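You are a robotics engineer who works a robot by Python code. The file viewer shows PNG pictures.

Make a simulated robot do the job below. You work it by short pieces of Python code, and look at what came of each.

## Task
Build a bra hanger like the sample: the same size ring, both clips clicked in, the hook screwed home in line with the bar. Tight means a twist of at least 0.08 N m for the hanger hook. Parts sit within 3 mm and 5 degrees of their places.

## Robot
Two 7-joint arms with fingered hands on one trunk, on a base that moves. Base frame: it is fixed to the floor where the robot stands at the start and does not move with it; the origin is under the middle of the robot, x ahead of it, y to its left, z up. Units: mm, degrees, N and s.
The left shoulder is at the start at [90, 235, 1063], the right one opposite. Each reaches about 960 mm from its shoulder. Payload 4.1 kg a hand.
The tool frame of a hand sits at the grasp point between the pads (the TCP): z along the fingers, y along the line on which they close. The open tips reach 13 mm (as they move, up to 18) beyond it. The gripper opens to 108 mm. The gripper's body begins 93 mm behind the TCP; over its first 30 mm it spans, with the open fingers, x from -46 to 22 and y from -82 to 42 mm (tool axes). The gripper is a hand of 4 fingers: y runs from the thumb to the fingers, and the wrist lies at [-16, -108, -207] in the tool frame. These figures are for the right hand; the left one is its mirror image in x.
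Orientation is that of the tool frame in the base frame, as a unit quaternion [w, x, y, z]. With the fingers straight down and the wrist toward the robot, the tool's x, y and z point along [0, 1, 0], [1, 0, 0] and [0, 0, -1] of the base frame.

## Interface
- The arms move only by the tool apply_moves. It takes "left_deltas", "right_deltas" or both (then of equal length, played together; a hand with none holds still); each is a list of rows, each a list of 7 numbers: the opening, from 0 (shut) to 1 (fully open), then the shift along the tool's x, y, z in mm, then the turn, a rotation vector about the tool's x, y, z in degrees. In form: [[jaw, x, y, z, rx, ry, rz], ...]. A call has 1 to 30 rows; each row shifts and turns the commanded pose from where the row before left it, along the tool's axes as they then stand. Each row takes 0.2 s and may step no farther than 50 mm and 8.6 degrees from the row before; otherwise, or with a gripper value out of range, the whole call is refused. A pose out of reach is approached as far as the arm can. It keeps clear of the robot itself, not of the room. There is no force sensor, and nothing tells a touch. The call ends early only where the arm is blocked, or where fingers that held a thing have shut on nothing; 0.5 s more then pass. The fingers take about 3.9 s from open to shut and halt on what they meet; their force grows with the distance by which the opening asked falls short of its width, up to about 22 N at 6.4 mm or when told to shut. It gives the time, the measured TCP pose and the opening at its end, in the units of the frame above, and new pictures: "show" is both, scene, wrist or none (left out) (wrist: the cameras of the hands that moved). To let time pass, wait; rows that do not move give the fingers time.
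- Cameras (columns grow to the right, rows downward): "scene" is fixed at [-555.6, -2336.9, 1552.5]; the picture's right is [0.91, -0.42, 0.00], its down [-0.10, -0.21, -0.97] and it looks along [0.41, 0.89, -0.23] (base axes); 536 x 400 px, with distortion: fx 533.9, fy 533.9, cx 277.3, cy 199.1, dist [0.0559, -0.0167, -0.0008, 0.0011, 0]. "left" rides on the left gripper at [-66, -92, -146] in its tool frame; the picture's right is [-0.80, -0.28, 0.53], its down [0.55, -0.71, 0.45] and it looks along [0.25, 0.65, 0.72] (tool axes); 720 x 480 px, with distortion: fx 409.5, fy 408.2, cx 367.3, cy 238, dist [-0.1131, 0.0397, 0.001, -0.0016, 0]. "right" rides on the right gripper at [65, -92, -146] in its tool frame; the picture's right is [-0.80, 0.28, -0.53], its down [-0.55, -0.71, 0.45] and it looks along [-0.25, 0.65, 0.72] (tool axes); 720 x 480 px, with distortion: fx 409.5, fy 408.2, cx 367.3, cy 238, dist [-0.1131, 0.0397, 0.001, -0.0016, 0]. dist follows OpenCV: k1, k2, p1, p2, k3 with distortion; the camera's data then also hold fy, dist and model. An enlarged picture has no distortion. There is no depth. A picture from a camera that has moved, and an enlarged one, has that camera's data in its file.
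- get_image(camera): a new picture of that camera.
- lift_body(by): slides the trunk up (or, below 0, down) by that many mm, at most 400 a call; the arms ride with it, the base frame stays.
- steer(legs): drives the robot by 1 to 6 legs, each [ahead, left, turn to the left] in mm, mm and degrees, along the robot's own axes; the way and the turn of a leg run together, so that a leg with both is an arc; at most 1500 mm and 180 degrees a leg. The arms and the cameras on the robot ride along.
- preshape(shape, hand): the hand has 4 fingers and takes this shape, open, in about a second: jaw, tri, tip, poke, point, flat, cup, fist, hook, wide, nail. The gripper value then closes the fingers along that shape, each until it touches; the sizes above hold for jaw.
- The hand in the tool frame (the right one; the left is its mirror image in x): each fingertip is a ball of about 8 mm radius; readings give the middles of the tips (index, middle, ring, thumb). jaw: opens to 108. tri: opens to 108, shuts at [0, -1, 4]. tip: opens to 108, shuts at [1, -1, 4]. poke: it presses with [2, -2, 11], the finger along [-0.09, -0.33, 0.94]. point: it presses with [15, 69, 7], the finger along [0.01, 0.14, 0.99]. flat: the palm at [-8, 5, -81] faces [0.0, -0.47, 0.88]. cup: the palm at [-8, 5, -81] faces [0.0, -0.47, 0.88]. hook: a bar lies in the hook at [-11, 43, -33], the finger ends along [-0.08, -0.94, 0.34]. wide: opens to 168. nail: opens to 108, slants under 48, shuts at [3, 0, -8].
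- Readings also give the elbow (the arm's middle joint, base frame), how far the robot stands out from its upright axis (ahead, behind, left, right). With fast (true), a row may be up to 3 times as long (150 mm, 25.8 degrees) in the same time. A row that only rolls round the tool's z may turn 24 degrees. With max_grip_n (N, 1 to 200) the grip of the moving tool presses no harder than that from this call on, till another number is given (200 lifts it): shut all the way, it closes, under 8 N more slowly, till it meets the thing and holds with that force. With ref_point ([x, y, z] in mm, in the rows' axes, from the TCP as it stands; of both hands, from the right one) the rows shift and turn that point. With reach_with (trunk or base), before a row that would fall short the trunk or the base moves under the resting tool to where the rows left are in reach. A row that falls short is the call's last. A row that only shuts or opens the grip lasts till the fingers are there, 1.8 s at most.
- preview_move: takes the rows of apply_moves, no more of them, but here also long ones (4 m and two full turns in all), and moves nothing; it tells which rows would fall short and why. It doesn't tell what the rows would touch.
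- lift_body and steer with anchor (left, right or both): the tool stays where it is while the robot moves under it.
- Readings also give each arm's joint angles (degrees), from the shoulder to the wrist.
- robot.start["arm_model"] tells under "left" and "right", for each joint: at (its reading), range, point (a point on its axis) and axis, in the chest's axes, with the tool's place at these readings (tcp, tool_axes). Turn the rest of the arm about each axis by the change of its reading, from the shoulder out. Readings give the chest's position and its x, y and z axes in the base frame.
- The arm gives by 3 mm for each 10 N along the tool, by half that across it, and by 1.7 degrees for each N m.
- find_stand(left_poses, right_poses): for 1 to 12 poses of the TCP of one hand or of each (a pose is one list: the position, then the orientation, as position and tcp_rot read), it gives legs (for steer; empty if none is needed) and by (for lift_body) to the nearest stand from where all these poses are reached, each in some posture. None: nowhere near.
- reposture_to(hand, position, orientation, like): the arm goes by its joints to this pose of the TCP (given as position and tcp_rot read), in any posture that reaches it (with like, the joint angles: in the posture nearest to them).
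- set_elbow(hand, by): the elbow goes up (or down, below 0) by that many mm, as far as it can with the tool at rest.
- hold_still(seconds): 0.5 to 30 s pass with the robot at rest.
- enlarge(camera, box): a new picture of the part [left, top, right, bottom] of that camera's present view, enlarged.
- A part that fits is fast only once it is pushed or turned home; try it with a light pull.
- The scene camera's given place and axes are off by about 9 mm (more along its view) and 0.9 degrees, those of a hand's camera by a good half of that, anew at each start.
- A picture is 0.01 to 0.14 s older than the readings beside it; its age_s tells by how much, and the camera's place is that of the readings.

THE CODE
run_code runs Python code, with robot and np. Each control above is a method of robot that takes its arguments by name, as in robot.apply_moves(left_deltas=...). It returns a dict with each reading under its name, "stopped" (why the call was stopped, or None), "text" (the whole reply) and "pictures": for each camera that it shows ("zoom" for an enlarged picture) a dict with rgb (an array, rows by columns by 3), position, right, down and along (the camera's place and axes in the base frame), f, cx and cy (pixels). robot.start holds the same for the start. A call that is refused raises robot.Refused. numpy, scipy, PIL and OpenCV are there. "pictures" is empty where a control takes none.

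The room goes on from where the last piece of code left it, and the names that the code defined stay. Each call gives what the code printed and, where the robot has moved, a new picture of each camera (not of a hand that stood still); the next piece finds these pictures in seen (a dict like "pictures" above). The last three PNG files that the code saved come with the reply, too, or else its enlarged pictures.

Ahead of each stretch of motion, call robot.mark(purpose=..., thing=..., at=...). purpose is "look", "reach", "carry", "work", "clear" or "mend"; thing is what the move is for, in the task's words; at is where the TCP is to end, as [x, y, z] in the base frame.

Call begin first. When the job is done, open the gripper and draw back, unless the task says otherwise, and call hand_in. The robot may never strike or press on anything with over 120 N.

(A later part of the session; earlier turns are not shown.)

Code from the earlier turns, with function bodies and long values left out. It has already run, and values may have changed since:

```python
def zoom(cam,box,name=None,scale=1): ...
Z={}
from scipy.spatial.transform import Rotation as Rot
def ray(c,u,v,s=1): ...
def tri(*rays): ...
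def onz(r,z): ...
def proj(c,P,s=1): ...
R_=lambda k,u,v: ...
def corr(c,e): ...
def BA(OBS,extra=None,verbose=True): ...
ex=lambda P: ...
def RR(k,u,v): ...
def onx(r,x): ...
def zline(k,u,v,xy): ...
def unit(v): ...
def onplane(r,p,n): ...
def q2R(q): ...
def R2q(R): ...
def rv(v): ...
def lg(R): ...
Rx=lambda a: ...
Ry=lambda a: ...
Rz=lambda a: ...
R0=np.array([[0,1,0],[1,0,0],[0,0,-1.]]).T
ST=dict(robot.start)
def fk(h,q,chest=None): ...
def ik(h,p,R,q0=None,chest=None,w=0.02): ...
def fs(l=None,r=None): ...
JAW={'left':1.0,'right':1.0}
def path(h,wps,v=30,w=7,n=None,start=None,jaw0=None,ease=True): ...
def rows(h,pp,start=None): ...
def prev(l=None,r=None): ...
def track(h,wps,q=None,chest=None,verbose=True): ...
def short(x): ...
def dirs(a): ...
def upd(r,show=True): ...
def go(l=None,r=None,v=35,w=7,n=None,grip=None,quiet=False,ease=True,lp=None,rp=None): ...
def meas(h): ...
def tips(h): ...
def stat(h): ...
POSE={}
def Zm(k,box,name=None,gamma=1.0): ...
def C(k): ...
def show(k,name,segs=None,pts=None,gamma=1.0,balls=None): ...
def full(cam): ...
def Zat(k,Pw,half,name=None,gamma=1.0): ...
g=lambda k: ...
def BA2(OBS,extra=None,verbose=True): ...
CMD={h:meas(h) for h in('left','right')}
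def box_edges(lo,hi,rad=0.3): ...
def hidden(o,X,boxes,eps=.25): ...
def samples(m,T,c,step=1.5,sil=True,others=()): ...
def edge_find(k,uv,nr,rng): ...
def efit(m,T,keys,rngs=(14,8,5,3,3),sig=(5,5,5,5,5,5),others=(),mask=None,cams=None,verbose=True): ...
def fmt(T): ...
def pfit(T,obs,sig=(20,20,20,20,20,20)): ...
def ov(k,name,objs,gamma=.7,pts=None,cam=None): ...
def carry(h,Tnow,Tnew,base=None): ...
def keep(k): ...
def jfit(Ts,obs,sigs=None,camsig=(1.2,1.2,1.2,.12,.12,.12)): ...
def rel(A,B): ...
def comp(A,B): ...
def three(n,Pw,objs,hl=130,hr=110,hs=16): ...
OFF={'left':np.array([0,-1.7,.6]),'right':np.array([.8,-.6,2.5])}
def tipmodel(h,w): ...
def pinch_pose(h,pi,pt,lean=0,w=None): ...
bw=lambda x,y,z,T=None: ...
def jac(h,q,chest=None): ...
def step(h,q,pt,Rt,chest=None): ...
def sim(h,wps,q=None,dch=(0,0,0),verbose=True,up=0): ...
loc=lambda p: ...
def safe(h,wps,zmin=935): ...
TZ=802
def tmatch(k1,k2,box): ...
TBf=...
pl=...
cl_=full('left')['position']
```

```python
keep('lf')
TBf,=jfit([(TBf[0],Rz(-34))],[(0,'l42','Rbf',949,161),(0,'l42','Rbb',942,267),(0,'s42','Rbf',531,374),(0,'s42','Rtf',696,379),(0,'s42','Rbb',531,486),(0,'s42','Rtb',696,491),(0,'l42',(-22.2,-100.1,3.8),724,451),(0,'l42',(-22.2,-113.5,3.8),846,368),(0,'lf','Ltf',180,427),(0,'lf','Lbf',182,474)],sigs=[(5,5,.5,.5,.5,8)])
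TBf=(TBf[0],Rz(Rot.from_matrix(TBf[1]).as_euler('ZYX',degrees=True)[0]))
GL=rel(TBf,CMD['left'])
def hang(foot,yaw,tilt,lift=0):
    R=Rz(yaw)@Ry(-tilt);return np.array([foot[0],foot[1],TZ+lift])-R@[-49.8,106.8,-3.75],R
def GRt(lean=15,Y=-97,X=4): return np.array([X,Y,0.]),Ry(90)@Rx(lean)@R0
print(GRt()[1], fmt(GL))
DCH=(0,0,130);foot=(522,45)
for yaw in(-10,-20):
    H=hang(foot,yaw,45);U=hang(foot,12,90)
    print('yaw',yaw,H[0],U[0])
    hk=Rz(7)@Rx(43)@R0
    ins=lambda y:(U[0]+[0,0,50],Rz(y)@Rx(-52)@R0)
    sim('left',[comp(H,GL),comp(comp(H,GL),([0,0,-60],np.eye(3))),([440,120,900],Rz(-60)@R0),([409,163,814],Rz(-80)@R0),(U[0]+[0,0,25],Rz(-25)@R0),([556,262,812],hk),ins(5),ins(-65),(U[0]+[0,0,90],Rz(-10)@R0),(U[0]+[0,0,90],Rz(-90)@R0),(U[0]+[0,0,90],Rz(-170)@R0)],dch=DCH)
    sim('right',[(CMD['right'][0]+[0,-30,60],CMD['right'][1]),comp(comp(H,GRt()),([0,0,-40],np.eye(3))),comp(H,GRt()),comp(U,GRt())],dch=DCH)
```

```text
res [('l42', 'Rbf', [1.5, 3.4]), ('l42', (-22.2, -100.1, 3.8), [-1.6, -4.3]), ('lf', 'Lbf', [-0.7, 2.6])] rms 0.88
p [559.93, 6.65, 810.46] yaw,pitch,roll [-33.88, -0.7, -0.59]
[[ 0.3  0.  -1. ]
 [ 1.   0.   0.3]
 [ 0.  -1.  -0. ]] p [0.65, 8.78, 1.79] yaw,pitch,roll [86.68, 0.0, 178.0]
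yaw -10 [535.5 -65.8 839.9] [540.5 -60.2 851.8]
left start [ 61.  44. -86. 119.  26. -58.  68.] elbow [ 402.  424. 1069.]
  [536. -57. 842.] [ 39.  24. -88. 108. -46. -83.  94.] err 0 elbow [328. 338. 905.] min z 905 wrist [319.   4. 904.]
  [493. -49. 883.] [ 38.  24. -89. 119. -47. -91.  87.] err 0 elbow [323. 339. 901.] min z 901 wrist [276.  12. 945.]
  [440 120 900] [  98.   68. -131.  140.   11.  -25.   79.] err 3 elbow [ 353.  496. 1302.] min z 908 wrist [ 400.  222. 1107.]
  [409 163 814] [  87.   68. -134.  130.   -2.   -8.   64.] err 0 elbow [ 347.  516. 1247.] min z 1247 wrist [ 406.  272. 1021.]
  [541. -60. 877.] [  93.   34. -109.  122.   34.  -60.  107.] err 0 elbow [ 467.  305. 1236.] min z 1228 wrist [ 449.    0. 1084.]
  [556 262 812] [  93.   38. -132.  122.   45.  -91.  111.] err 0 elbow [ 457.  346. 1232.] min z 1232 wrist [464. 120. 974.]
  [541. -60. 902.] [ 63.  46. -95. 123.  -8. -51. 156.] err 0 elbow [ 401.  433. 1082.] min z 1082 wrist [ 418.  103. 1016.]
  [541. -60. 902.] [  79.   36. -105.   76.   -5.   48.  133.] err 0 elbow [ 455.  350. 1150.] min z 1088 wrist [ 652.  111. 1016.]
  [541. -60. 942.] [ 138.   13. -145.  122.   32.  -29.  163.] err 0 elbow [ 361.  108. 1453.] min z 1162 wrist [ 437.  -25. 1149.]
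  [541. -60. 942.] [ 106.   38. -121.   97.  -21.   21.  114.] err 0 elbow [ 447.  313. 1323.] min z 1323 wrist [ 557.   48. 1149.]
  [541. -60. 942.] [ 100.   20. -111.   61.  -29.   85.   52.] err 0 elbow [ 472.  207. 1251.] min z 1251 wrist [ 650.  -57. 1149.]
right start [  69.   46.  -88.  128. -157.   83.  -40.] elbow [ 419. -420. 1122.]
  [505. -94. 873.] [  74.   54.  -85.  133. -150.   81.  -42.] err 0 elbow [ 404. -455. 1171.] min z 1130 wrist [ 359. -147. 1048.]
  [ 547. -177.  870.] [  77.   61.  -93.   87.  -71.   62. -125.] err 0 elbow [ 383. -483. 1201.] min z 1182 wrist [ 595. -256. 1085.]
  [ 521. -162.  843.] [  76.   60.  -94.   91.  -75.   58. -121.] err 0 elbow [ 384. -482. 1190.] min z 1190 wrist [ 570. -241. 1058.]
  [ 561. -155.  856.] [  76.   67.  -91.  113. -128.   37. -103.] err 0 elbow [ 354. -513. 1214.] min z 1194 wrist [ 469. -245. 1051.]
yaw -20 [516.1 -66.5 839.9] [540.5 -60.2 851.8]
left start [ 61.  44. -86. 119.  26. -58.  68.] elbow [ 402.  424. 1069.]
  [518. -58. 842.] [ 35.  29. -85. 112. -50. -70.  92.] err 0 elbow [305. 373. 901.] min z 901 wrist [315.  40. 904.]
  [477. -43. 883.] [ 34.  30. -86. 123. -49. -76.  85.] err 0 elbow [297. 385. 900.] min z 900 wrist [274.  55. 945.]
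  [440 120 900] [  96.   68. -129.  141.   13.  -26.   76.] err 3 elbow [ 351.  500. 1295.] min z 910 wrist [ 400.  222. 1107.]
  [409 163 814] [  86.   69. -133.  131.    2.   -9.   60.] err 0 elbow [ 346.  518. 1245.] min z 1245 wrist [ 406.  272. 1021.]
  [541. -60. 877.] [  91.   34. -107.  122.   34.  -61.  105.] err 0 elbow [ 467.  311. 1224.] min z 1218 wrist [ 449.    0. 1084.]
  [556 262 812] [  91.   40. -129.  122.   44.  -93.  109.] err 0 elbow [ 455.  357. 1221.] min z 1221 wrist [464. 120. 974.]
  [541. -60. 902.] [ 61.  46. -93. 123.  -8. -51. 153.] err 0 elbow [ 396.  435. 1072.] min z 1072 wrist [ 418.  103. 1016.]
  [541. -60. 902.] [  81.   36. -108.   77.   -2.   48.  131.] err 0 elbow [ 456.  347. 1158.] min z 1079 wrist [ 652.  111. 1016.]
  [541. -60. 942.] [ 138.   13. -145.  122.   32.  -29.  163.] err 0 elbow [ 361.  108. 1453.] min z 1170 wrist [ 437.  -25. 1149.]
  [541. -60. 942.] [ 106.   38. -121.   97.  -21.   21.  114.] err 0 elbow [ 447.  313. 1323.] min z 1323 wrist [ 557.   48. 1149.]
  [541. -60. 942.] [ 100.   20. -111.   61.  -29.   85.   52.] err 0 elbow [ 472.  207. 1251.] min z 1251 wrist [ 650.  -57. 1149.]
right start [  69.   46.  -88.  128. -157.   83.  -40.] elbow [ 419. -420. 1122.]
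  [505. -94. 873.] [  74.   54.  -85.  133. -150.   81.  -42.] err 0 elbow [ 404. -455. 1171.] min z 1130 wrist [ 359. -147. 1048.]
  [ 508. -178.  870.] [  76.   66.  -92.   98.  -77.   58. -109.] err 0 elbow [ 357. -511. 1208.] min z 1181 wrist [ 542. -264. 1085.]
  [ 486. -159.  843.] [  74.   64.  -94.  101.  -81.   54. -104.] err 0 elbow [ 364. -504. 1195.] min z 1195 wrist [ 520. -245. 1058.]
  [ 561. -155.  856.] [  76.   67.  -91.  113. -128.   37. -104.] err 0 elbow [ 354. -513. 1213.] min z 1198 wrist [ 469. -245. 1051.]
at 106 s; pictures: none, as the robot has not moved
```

```python
H=hang(foot,-15,45);U=hang(foot,12,90)
WLs=[comp(H,GL),comp(comp(H,GL),([0,0,-45],np.eye(3))),([450,90,880],Rz(-55)@Ry(-15)@R0),([409,163,814],Rz(-75)@R0),(U[0]+[0,0,25],Rz(-22)@R0),([556,262,812],hk),ins(0),ins(-65),(U[0]+[0,0,90],Rz(-20)@R0),(U[0]+[0,0,90],Rz(-90)@R0),(U[0]+[0,0,90],Rz(-160)@R0)]
for dch,u in(((0,0,70),110),((-100,0,60),70),((-130,0,0),60)):
    print(dch,u);sim('left',WLs,dch=dch,up=u)
    sim('right',[(CMD['right'][0]+[0,-30,60],CMD['right'][1]),comp(comp(H,GRt()),([0,0,-40],np.eye(3))),comp(H,GRt()),comp(U,GRt())],dch=dch)
```

```text
(0, 0, 70) 110
left start [  87.   48. -109.  123.   27.  -46.   89.] elbow [ 436.  402. 1162.]
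  [527. -58. 842.] [  65.   28. -108.  120.  -31.  -97.  110.] err 0 elbow [432. 327. 983.] min z 983 wrist [317.  22. 904.]
  [496. -49. 872.] [  66.   28. -108.  128.  -31. -103.  106.] err 0 elbow [433. 327. 986.] min z 985 wrist [285.  31. 935.]
  [450  90 880] [  93.   71. -127.  140.  -18.  -28.  105.] err 1 elbow [ 339.  515. 1225.] min z 999 wrist [ 373.  229. 1052.]
  [409 163 814] [ 101.   70. -143.  133.  -20.   -5.   91.] err 0 elbow [ 336.  507. 1253.] min z 1228 wrist [ 397.  272. 1021.]
  [541. -60. 877.] [ 120.   29. -128.  124.   36.  -43.  129.] err 0 elbow [ 429.  232. 1329.] min z 1256 wrist [ 446.   -5. 1084.]
  [556 262 812] [ 111.   32. -145.  127.   54.  -77.  119.] err 0 elbow [ 448.  276. 1279.] min z 1279 wrist [464. 120. 974.]
  [541. -60. 902.] [  78.   51. -102.  126.   -5.  -44.  163.] err 0 elbow [ 418.  435. 1115.] min z 1115 wrist [ 432.  113. 1016.]
  [541. -60. 902.] [  84.   40. -103.   80.   -7.   49.  138.] err 0 elbow [ 454.  361. 1128.] min z 1117 wrist [ 652.  111. 1016.]
  [541. -60. 942.] [ 142.   21. -145.  123.   27.  -21.  154.] err 5 elbow [ 339.  149. 1432.] min z 1140 wrist [ 444.   -8. 1149.]
  [541. -60. 942.] [ 115.   40. -124.  100.  -12.   23.  109.] err 0 elbow [ 426.  310. 1316.] min z 1316 wrist [ 557.   48. 1149.]
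  [541. -60. 942.] [ 106.   25. -114.   67.  -20.   80.   59.] err 0 elbow [ 462.  224. 1245.] min z 1245 wrist [ 648.  -39. 1149.]
right start [  75.   49.  -84.  132. -149.   85.  -41.] elbow [ 423. -425. 1105.]
  [505. -94. 873.] [  80.   57.  -81.  136. -141.   82.  -44.] err 0 elbow [ 400. -462. 1153.] min z 1113 wrist [ 359. -147. 1048.]
  [ 527. -178.  870.] [  78.   66.  -85.   95.  -73.   67. -116.] err 0 elbow [ 360. -507. 1161.] min z 1160 wrist [ 569. -261. 1085.]
  [ 503. -161.  843.] [  76.   65.  -87.   99.  -76.   64. -111.] err 0 elbow [ 362. -505. 1150.] min z 1150 wrist [ 545. -244. 1058.]
  [ 561. -155.  856.] [  77.   71.  -84.  115. -118.   42. -112.] err 0 elbow [ 337. -527. 1170.] min z 1153 wrist [ 469. -245. 1051.]
(-100, 0, 60) 70
left start [  85.   45. -100.  107.   43.  -40.   70.] elbow [ 343.  388. 1135.]
  [527. -58. 842.] [ 58.  31. -91. 108. -31. -76. 102.] err 0 elbow [311. 354. 947.] min z 947 wrist [317.  22. 904.]
  [496. -49. 872.] [ 59.  33. -90. 117. -29. -82.  98.] err 0 elbow [311. 364. 953.] min z 950 wrist [285.  31. 935.]
  [450  90 880] [  84.   70. -106.  129.   14.  -20.   75.] err 0 elbow [ 246.  518. 1178.] min z 966 wrist [ 373.  229. 1052.]
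  [409 163 814] [ 105.   65. -140.  124.   23.    2.   57.] err 0 elbow [ 262.  475. 1259.] min z 1188 wrist [ 397.  272. 1021.]
  [541. -60. 877.] [ 106.   34. -113.  108.   51.  -45.   99.] err 0 elbow [ 355.  282. 1247.] min z 1237 wrist [ 446.   -5. 1084.]
  [556 262 812] [ 106.   36. -137.  110.   56.  -75.  100.] err 0 elbow [ 353.  305. 1241.] min z 1241 wrist [464. 120. 974.]
  [541. -60. 902.] [ 73.  48. -90. 111.  11. -32. 145.] err 0 elbow [ 320.  427. 1078.] min z 1078 wrist [ 432.  113. 1016.]
  [541. -60. 902.] [  91.   26. -123.   52.   18.   68.  127.] err 0 elbow [ 374.  268. 1134.] min z 1084 wrist [ 652.  111. 1016.]
  [541. -60. 942.] [ 136.   21. -145.  107.   45.  -14.  131.] err 3 elbow [ 272.  161. 1391.] min z 1150 wrist [ 444.   -8. 1149.]
  [541. -60. 942.] [ 117.   31. -135.   82.   14.   36.   89.] err 0 elbow [ 335.  251. 1306.] min z 1306 wrist [ 557.   48. 1149.]
  [541. -60. 942.] [ 104.    9. -138.   28.    2.  102.   43.] err 0 elbow [ 360.  137. 1180.] min z 1180 wrist [ 648.  -38. 1149.]
right start [  77.   50.  -82.  115. -143.   71.  -52.] elbow [ 323. -427. 1113.]
  [505. -94. 873.] [  81.   57.  -80.  118. -136.   69.  -56.] err 0 elbow [ 301. -459. 1153.] min z 1119 wrist [ 359. -147. 1048.]
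  [ 527. -178.  870.] [  78.   56.  -82.   72.  -70.   75. -127.] err 0 elbow [ 304. -456. 1132.] min z 1132 wrist [ 569. -261. 1085.]
  [ 503. -161.  843.] [  77.   56.  -83.   77.  -72.   71. -123.] err 0 elbow [ 301. -460. 1122.] min z 1122 wrist [ 545. -244. 1058.]
  [ 561. -155.  856.] [  76.   63.  -80.   94. -103.   40. -133.] err 0 elbow [ 271. -497. 1138.] min z 1124 wrist [ 469. -245. 1051.]
(-130, 0, 0) 60
left start [ 89.  45. -95. 104.  56. -41.  59.] elbow [ 314.  383. 1106.]
  [527. -58. 842.] [ 64.  33. -87. 110. -23. -74.  99.] err 0 elbow [299. 357. 928.] min z 928 wrist [317.  22. 904.]
  [496. -49. 872.] [ 65.  35. -86. 119. -21. -80.  96.] err 0 elbow [300. 366. 939.] min z 934 wrist [285.  31. 935.]
  [450  90 880] [  94.   71. -106.  128.   36.  -18.   63.] err 0 elbow [ 212.  509. 1164.] min z 950 wrist [ 373.  229. 1052.]
  [409 163 814] [ 117.   63. -145.  126.   50.    4.   37.] err 10 elbow [ 219.  450. 1258.] min z 1178 wrist [ 383.  271. 1017.]
  [541. -60. 877.] [ 110.   35. -109.  104.   63.  -45.   87.] err 4 elbow [ 314.  283. 1216.] min z 1213 wrist [ 446.   -5. 1084.]
  [556 262 812] [ 110.   39. -134.  107.   60.  -75.   91.] err 0 elbow [ 310.  313. 1213.] min z 1213 wrist [464. 120. 974.]
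  [541. -60. 902.] [ 80.  49. -88. 110.  24. -31. 138.] err 0 elbow [ 297.  422. 1062.] min z 1062 wrist [ 432.  113. 1016.]
  [541. -60. 902.] [  98.   21. -137.   43.   32.   78.  128.] err 0 elbow [ 344.  230. 1104.] min z 1069 wrist [ 652.  111. 1016.]
  [541. -60. 942.] [ 133.   29. -145.   91.   -4.    9.  170.] err 30 elbow [ 251.  214. 1330.] min z 1127 wrist [ 461.   27. 1142.]
  [541. -60. 942.] [ 109.   34. -114.   65.  -16.   51.  111.] err 22 elbow [ 320.  280. 1204.] min z 1204 wrist [ 557.   48. 1149.]
  [541. -60. 942.] [ 101.    4. -145.    4.   10.  113.   45.] err 14 elbow [ 327.  116. 1083.] min z 1083 wrist [ 625.  -30. 1152.]
right start [  83.   52.  -79.  111. -134.   70.  -59.] elbow [ 291. -429. 1089.]
  [505. -94. 873.] [  86.   59.  -77.  113. -127.   68.  -64.] err 0 elbow [ 268. -458. 1123.] min z 1095 wrist [ 359. -147. 1048.]
  [ 527. -178.  870.] [  82.   53.  -78.   63.  -70.   83. -130.] err 0 elbow [ 287. -436. 1089.] min z 1089 wrist [ 569. -261. 1085.]
  [ 503. -161.  843.] [  80.   54.  -78.   70.  -71.   79. -125.] err 0 elbow [ 282. -445. 1079.] min z 1079 wrist [ 545. -244. 1058.]
  [ 561. -155.  856.] [  77.   62.  -74.   89.  -96.   47. -141.] err 0 elbow [ 247. -489. 1087.] min z 1081 wrist [ 469. -245. 1051.]
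at 106 s; pictures: none, as the robot has not moved
```

```python
p,R=CMD['right']
robot.mark(purpose='clear',thing='second clip',at=(p+[0,0,85]).tolist())
go(rp=[(p+TBf[1]@[-3,-1,1],R,0.95),(p+TBf[1]@[-3,-6,8],R,1.0),(p+TBf[1]@[-2,-14,16],R,1.0)],quiet=True)
b4={h:meas(h) for h in CMD}
r=upd(robot.lift_body(by=70,anchor='left'));print(r['text'])
r=upd(robot.set_elbow(hand='left',by=100));stat('left');stat('right')
print({h:meas(h)[0]-b4[h][0] for h in CMD})
```

```text
time_s: 109.0
left_position: [567.0, 14.4, 813.8]
left_tcp_rot: [0.014, 0.895, 0.446, 0.009]
left_width: 19.4
left_shape: jaw
left_fingertips: [[-7.9, 14.8, 4.0], [10.1, 15.2, 3.2], [26.9, 13.7, 0.0], [1.6, -23.1, 2.8]]
left_joint angles: [67.1, 46.7, -83.3, 124.2, 33.4, -61.0, 68.0]
left_elbow: [415.4, 428.5, 1052.4]
right_position: [494.4, -75.3, 902.1]
right_tcp_rot: [-0.121, 0.818, 0.527, 0.196]
right_width: 100.7
right_shape: tip
right_fingertips: [[0.1, 60.2, 2.7], [-8.8, -4.3, -50.6], [-26.8, -7.3, -60.5], [-6.7, -60.9, 2.4]]
right_joint angles: [83.9, 54.8, -78.0, 137.2, -134.9, 86.7, -42.7]
right_elbow: [412.5, -441.9, 1169.6]
trunk travel left (down, up): [-626.0, 314.0]
robot x, y, heading: [1.8, 0.3, 0.1]
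stands out: [632.0, 289.0, 500.0, 512.0]
chest position: [3.8, -0.4, 1116.9]
chest axes: [[1.0, 0.0, -0.0037], [0.0, 1.0, 0.0], [0.0037, 0.0, 1.0]]
t 110.3 left pos [566.6  15.  813.9] err [1.2 1.4 1.7] rot err [0.13, -0.09, 0.18] w 19.4 
  q [84.3, 47.9, -105.1, 123.3, 28.0, -48.3, 86.0] elbow [435.5, 409.2, 1145.9] chest [5.1, 1.2, 1118.9] 
  tips [[-7.9, 14.8, 4.0], [10.1, 15.2, 3.2], [26.9, 13.7, 0.0], [1.1, -21.9, 3.3]]
t 110.3 right pos [494.4 -75.5 902.3] err [-0.9 -0.7 73.4] rot err [-0.35, 0.34, 0.25] w 100.7 
  q [83.7, 54.7, -78.2, 137.2, -135.3, 86.8, -42.6] elbow [414.3, -442.7, 1170.9] chest [5.1, 1.2, 1118.9] 
  tips [[0.1, 60.2, 2.7], [-8.8, -4.3, -50.6], [-26.8, -7.3, -60.5], [-6.7, -60.9, 2.4]]
{'left': array([-0.5,  0.4,  0. ]), 'right': array([-0.4, -0.7, 70.2])}
at 110 s; pictures: scene, right
```

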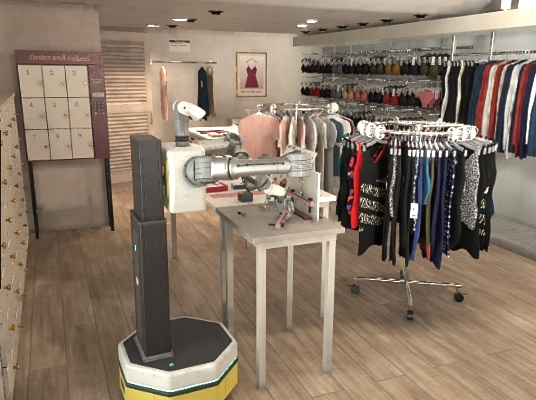

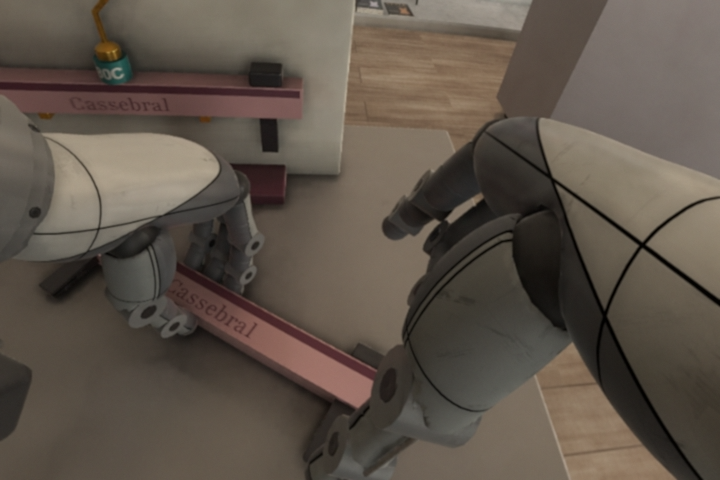

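```python
CMD['right']=(CMD['right'][0]+[0,0,70],CMD['right'][1])
H=hang(foot,-15,45)
f0=TBf[0]+TBf[1]@[-49.8,106.8,-3.75]
WL=[]
for s in(0.15,0.4,0.7,0.9,1.0):
    ft=f0[:2]+(np.array(foot)-f0[:2])*max(0,(s-.1)/.9)
    WL.append(comp(hang(ft,-33.9+18.9*max(0,(s-.1)/.9),45*s,6 if s<1 else 0.5),GL)+(0,12))
def rgr(T,d=0,**k):
    a,b=comp(comp(T,GRt(**k)),([0,0,-d],np.eye(3)));return a-OFF['right'],b
WR=[rgr(H,48)+(0.45,)]
print(short(prev(r=WR)),short(prev(l=WL)),safe('left',WL),safe('right',WR))
pl=path('left',WL,w=4.5);pr=path('right',WR,w=7);pl=[CMD['left']+(0,)]*3+pl;print(len(pl),len(pr))
```

```text
every row is in reach every row is in reach True True
15 12
at 113 s; pictures: scene
```

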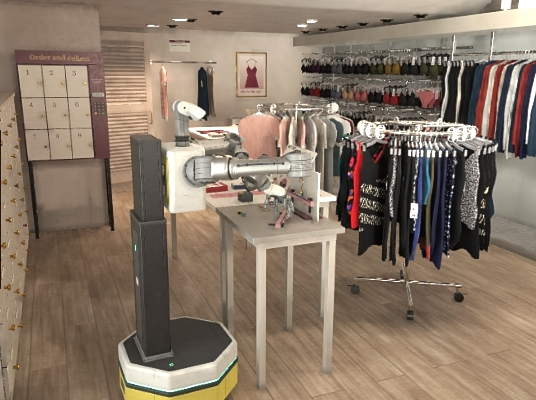

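```python
robot.mark(purpose='carry',thing='bar with clips',at=WL[-1][0].tolist())
upd(robot.preshape(shape='jaw',hand='right'));JAW['right']=1.0
go(lp=pl,rp=pr)
def objs(T): return [('bar',T),('clip',comp(T,([12.8,106.8,0],np.eye(3)))),('clip',comp(T,([12.8,-106.8,0],np.eye(3))))]
Zat('s43',bw(0,-30,0,H),26);ov('s43','c.png',objs(H))
Zat('l43',bw(-10,-107,0,H),150);ov('l43','a.png',objs(H));keep('lf');keep('rf')
```

```text
t 118.4 left pos [528.6 -58.8 844.2] err [ 1.3 -0.9  2.1] rot err [0.03, 0.05, 0.09] w 18.6 
  q [60.7, 28.5, -103.3, 120.7, -33.7, -95.1, 104.6] elbow [419.3, 336.7, 957.1] chest [4.3, -0.7, 1117.9] 
  tips [[-8.5, 14.4, 3.9], [9.8, 14.4, 4.6], [26.7, 15.2, -1.2], [1.1, -21.9, 3.3]]
t 118.4 right pos [ 530.6 -181.7  874.7] err [-1.8 -0.5  2.6] rot err [-0.34, 0.24, 0.19] w 48.5 
  q [74.8, 66.2, -79.7, 95.2, -75.2, 71.4, -114.6] elbow [358.0, -511.4, 1150.2] chest [4.3, -0.7, 1117.9] 
  tips [[8.1, 32.1, 4.7], [-9.8, 30.9, 4.1], [-26.9, 32.9, -0.3], [-2.7, -32.6, 3.3]]
at 118 s; pictures: scene, right, left, c.png, a.png
```

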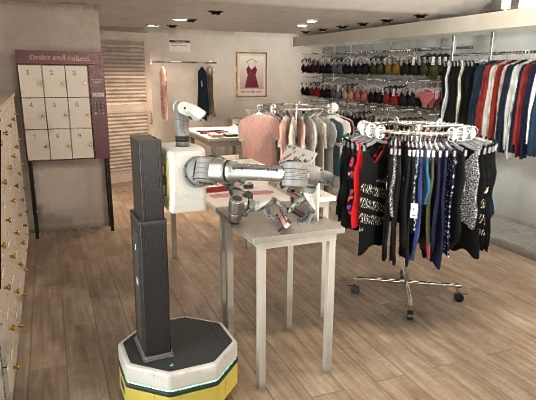

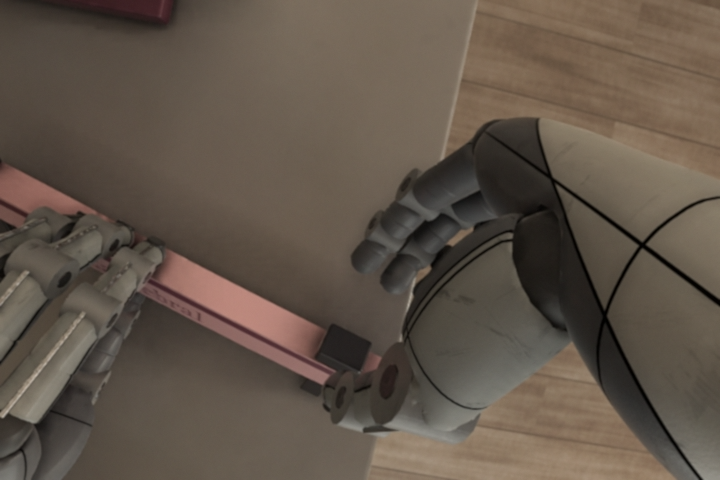

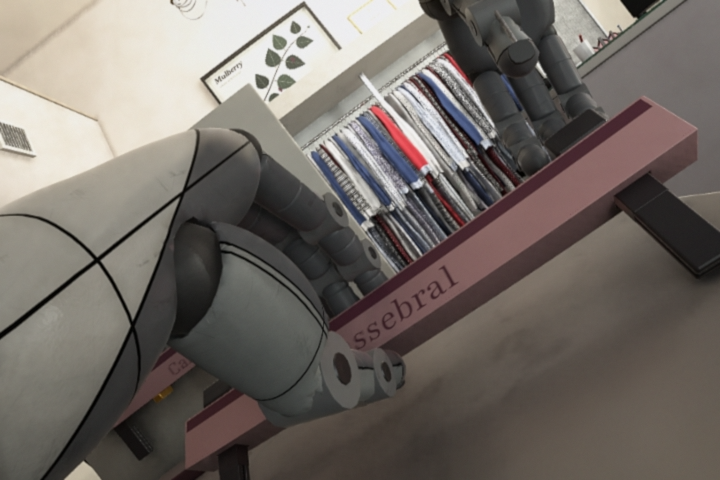

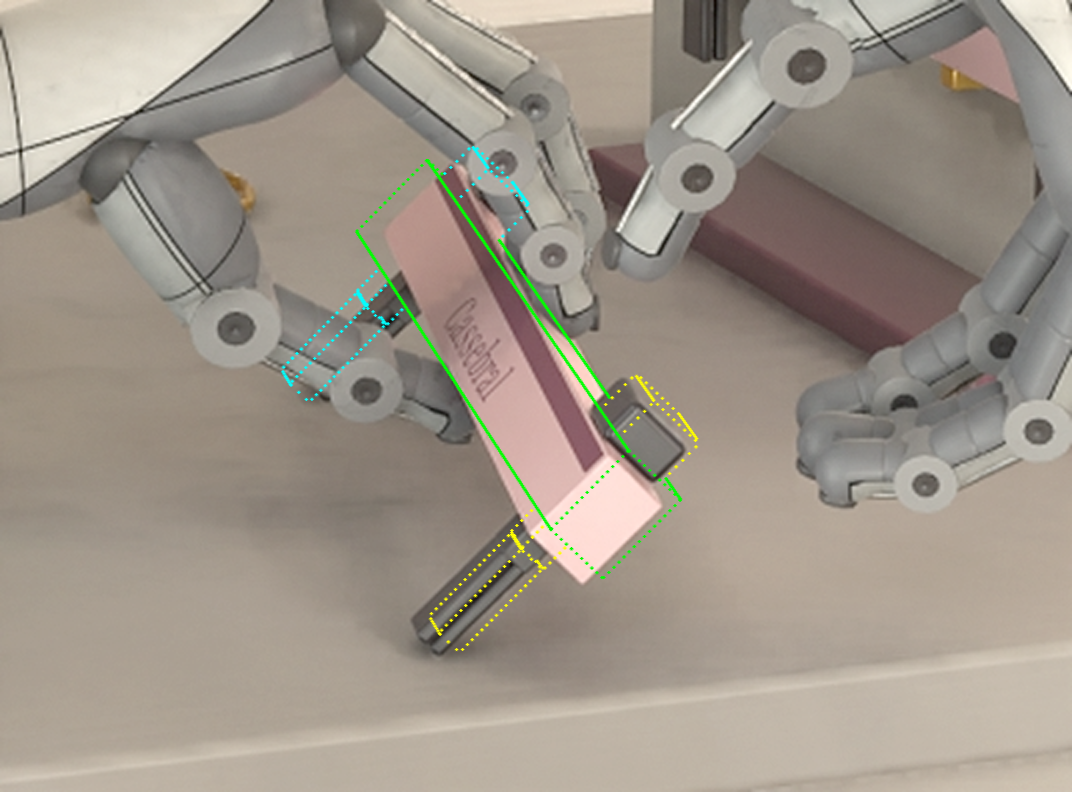

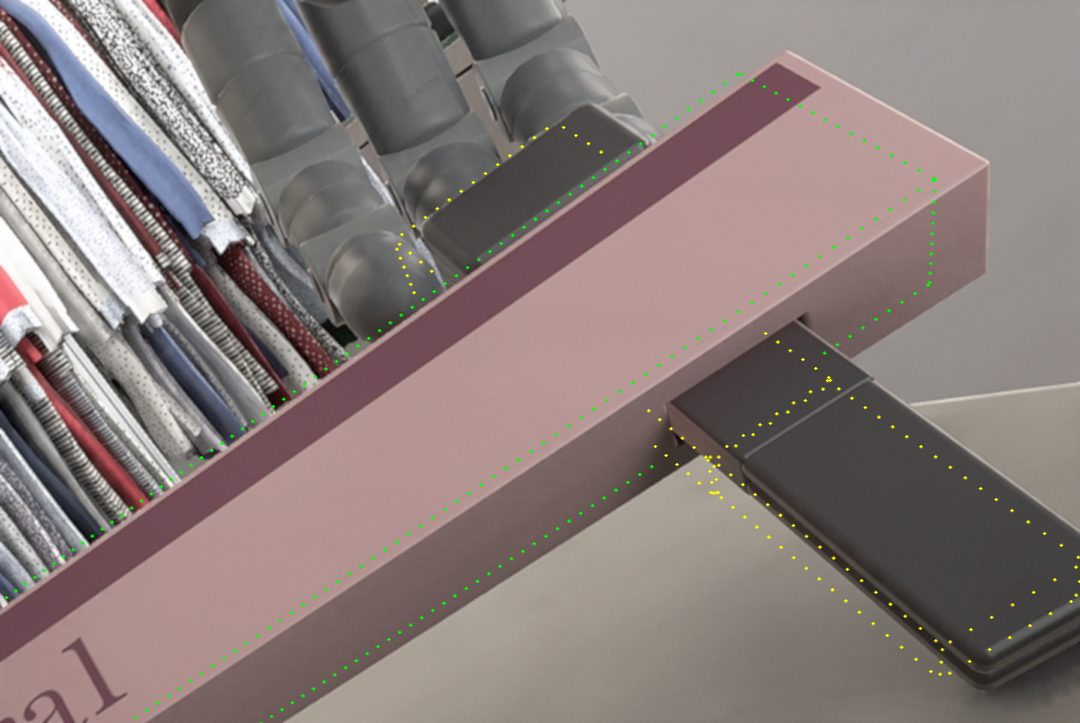

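```python
Hm,=jfit([H],[(0,'l43','Rtf',786,50),(0,'l43','Rbf',991,162),(0,'l43','Rbb',986,271),(0,'l43',(-22.2,-100.1,3.8),741,458),(0,'l43',(-22.2,-113.5,3.8),872,376),(0,'l43',(-49.4,-100.3,3.5),984,661),(0,'s43','Rbf',530,530),(0,'s43','Rtf',608,453),(0,'s43','Rbb',584,585),(0,'s43','Rtb',662,507),(0,'s43','Lbf',384,230),(0,'lf','Ltf',185,419),(0,'lf','Lbf',186,465)],sigs=[(9,9,9,5,5,8)])
print('feet',bw(-49.8,106.8,-3.75,Hm),bw(-49.8,-106.8,-3.75,Hm))
OFF['right']=np.array([-1,-.3,2.8])
```

```text
res [('l43', 'Rbf', [1.0, 3.2]), ('l43', (-22.2, -100.1, 3.8), [2.6, -0.7]), ('l43', (-49.4, -100.3, 3.5), [-6.1, -4.3]), ('s43', 'Rbf', [-0.5, 2.7]), ('s43', 'Rtb', [-0.7, -2.7]), ('s43', 'Lbf', [2.8, 1.5]), ('lf', 'Lbf', [-1.8, 4.1])] rms 1.15
p [526.54, -68.94, 839.64] yaw,pitch,roll [-17.81, -45.35, 0.1]
feet [528.3  42.7 801.7] [ 463.2 -160.8  801.4]
at 118 s; pictures: none, as the robot has not moved
```

```python
g0=rgr(Hm,0,X=2,Y=-96)
robot.mark(purpose='reach',thing='bar',at=g0[0].tolist())
go(r=[rgr(Hm,28,X=2,Y=-96)+(0.33,),g0+(0.27,9)],v=12)
Zat('s44',bw(0,-100,0,Hm),18);show('s44','c.png',gamma=.8)
print((tips('right')-Hm[0])@Hm[1])
```

```text
t 120.3 right pos [ 496.9 -161.7  841.2] err [-2.7 -1.2  3.1] rot err [-0.03, 0.38, 0.08] w 31.1 
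  q [72.9, 66.2, -82.4, 102.3, -79.7, 65.3, -105.5] elbow [352.9, -513.3, 1142.6] chest [5.2, -1.7, 1119.1] 
  tips [[8.4, 20.2, 4.2], [-9.2, 23.3, 4.2], [-27.1, 22.8, -0.3], [-0.8, -22.5, 2.1]]
[[  -0.8  -88.2  -19. ]
 [  -5.3 -105.2  -22.1]
 [  -5.6 -123.7  -21.6]
 [  -0.9  -97.6   23.7]]
at 120 s; pictures: scene, right, c.png
```

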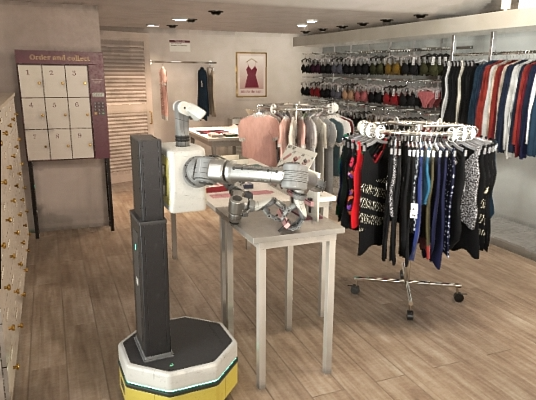

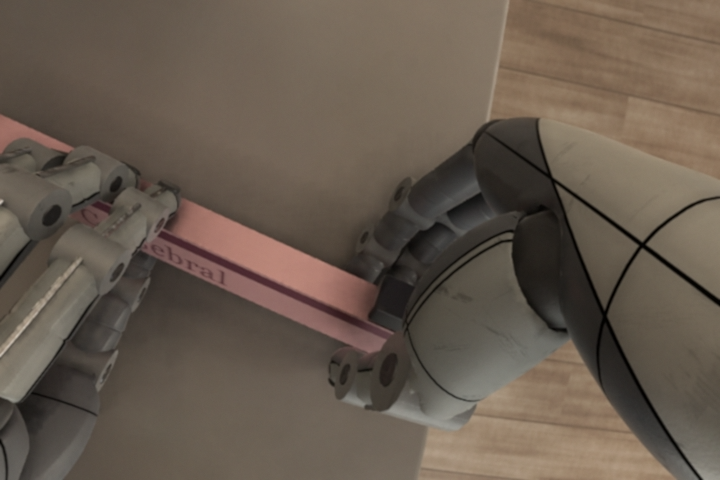

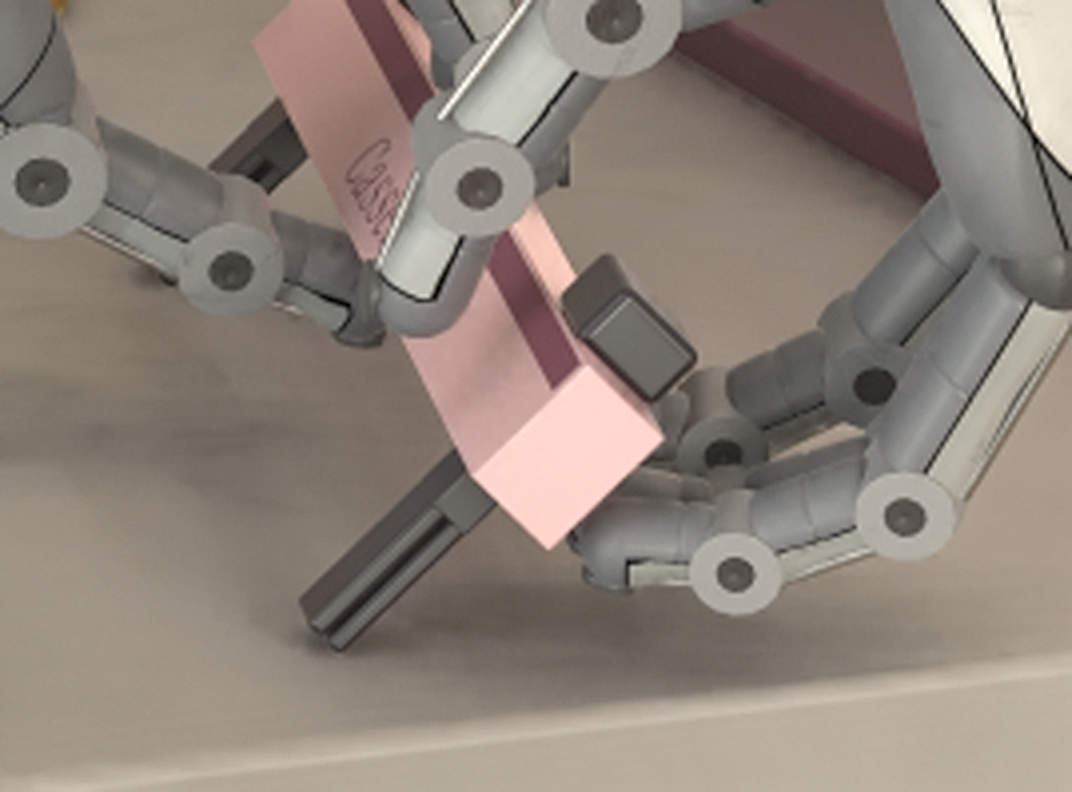

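```python
p,R=CMD['right'];p=p+Hm[1]@[0.5,0,-2]
go(rp=[(p,R,0.22),(p,R,0.0)],grip=16)
Zat('s45',bw(0,-100,0,Hm),18);show('s45','a.png',gamma=.8)
if 9<ST['right_width']<22:
    p,R=CMD['left'];q=comp((p,R),([0,0,-42],np.eye(3)))[0]
    robot.mark(purpose='clear',thing='bar',at=q.tolist())
    go(lp=[(p,R,0.34)]+path('left',[(q,R,0.4)],v=12,jaw0=0.34))
    Zat('s46',bw(0,-30,0,H),26);ov('s46','c.png',objs(Hm))
```

```text
t 122.0 right pos [ 500.  -161.6  841.1] err [-1.3 -0.6  4. ] rot err [0.09, 0.22, 0.27] w 14.8 
  q [72.8, 66.0, -82.3, 101.8, -79.7, 65.2, -106.0] elbow [353.3, -514.2, 1140.5] chest [5.2, -1.7, 1119.1] 
  tips [[8.8, 13.8, 4.5], [-9.9, 13.8, 4.8], [-26.8, 13.9, 0.1], [-0.3, -15.0, 3.2]]
t 124.9 left pos [498.5 -51.5 870.5] err [ 0.8 -1.6 -0.2] rot err [-0.03, -0.07, 0.18] w 43.8 
  q [60.7, 28.4, -103.3, 127.5, -34.2, -100.9, 100.7] elbow [417.4, 336.2, 959.1] chest [5.2, -1.7, 1119.3] 
  tips [[-8.7, 29.6, 3.9], [9.0, 28.8, 3.9], [26.9, 29.9, -0.6], [2.4, -29.7, 3.1]]
at 125 s; pictures: scene, right, left, a.png, c.png
```

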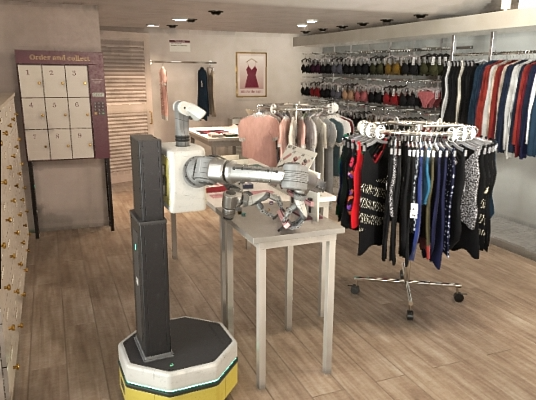

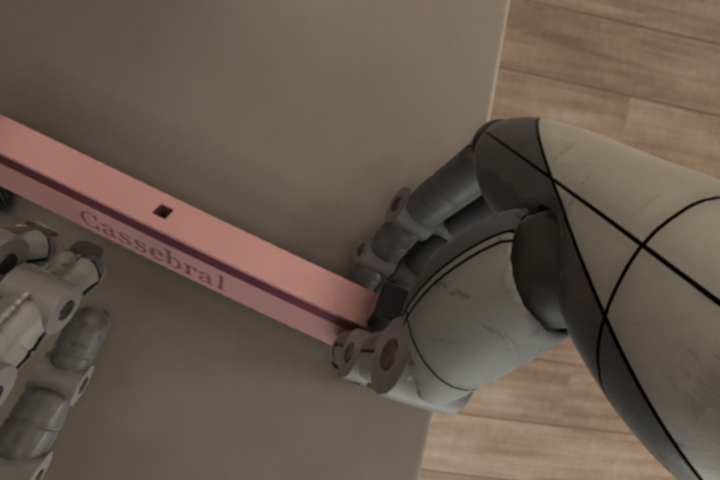

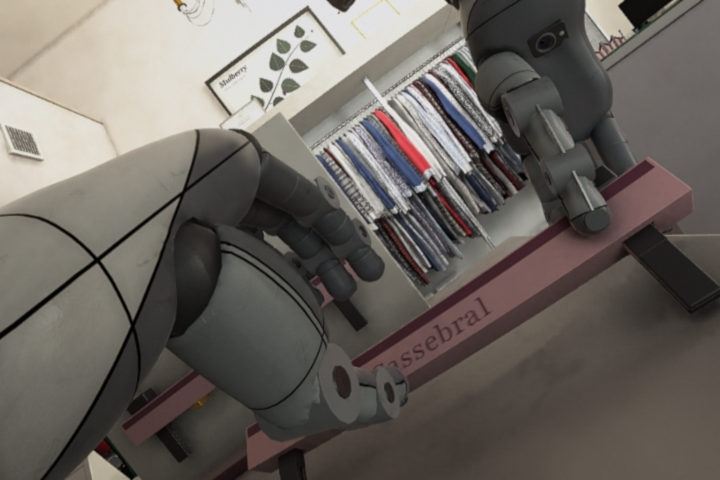

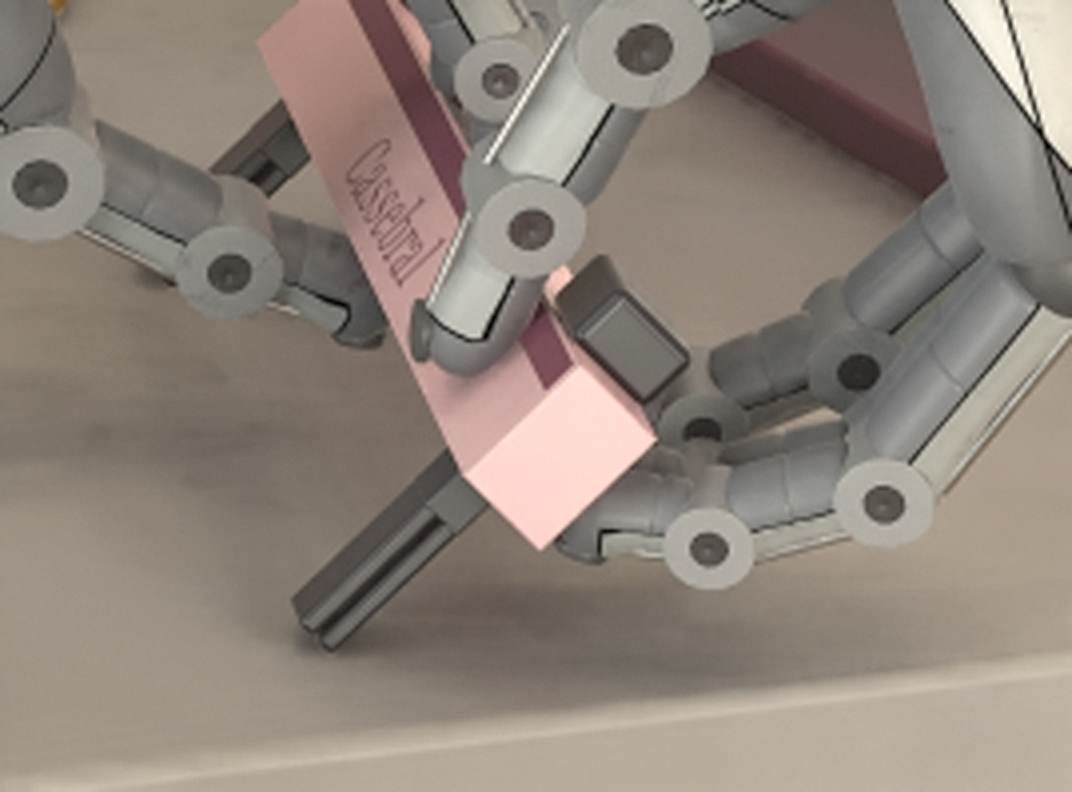

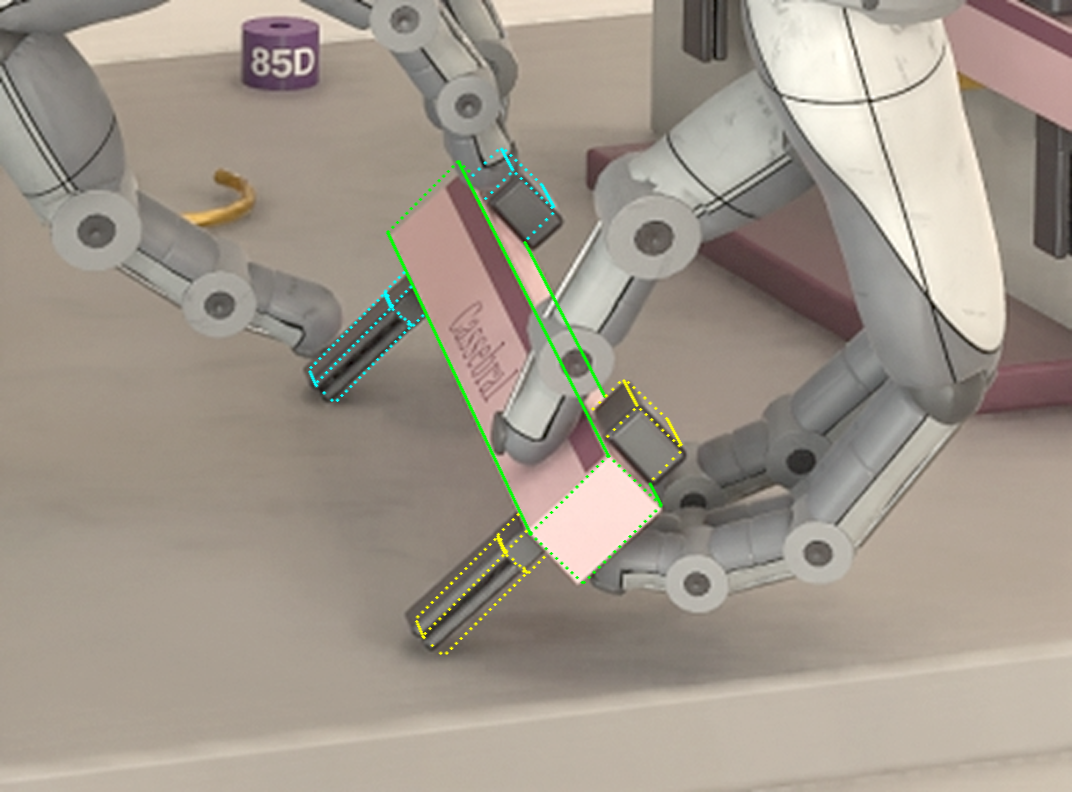

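```python
GR=rel(Hm,CMD['right']);foot=(528.3,42.7)
def hang2(yaw,tilt,rl=0,lift=0):
    T=hang(foot,yaw,tilt,lift);f=np.array([foot[0],foot[1],TZ]);D=rv(Rz(yaw)[:,0]*(-np.degrees(rl/213.6)))
    return f+D@(T[0]-f),D@T[1]
WR=[comp(hang2(-17.8+29.8*s,45.35+44.65*s,rl,-0.4),GR)+(0,12) for s,rl in((0.08,2),(0.3,3),(0.6,3),(0.9,2),(1,0.3))]
U=hang(foot,12,90)
OFF['left']=np.array([.8,0,1.0])
RING=onz(RR('s5',585,431),TZ+15.8);print(RING,onz(RR('s5',465,361),TZ+15.8))
RLr=Rz(-75)@R0@Rx(-2)
WL=[([455,70,895],Rz(-52)@Ry(-17)@R0,0.6),([RING[0],RING[1],845],RLr,0.31)]
pl=path('left',WL,w=6.5,jaw0=1.0);pr=[CMD['right']+(0,)]*2+path('right',WR,w=4.5)
print(short(prev(r=WR)),short(prev(l=WL)),len(pl),len(pr))
robot.mark(purpose='reach',thing='size ring 80C',at=[float(RING[0]),float(RING[1]),814])
upd(robot.preshape(shape='tip',hand='left'));JAW['left']=1.0
go(lp=pl,rp=pr)
Zat('s47',bw(0,0,0,U),26);ov('s47','c.png',objs(U))
Zat('l47',RING,100);show('l47','a.png',gamma=.8,pts=[RING])
Zat('r47',bw(12.8,0,0,U),100);ov('r47','b.png',objs(U),pts=[bw(12.8,0,0,U)]);keep('lf');keep('rf')
```

```text
[410.6 164.5 817.8] [408.4 214.5 817.8]
every row is in reach every row is in reach 15 15
t 129.4 left pos [410.9 166.1 845.5] err [0.3 1.6 0.5] rot err [-0.04, -0.32, 0.07] w 34.1 
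  q [105.3, 75.4, -143.8, 137.4, -7.7, -4.6, 78.4] elbow [306.8, 522.3, 1269.6] chest [3.5, 0.6, 1118.9] 
  tips [[-0.3, 20.3, 2.8], [9.1, -4.0, -51.2], [27.0, -7.2, -60.3], [0.9, -24.3, 2.6]]
t 129.4 right pos [ 569.9 -156.   855.3] err [-1.2 -1.1  2.5] rot err [-0.4, 0.18, 0.06] w 13.6 
  q [73.7, 70.3, -79.1, 114.3, -117.0, 44.2, -114.4] elbow [335.8, -530.5, 1155.3] chest [3.5, 0.6, 1118.9] 
  tips [[8.2, 12.8, 3.8], [-10.1, 12.5, 3.7], [-28.0, 12.7, 0.2], [-0.1, -15.4, 3.3]]
at 129 s; pictures: scene, right, left, c.png, a.png, b.png
```

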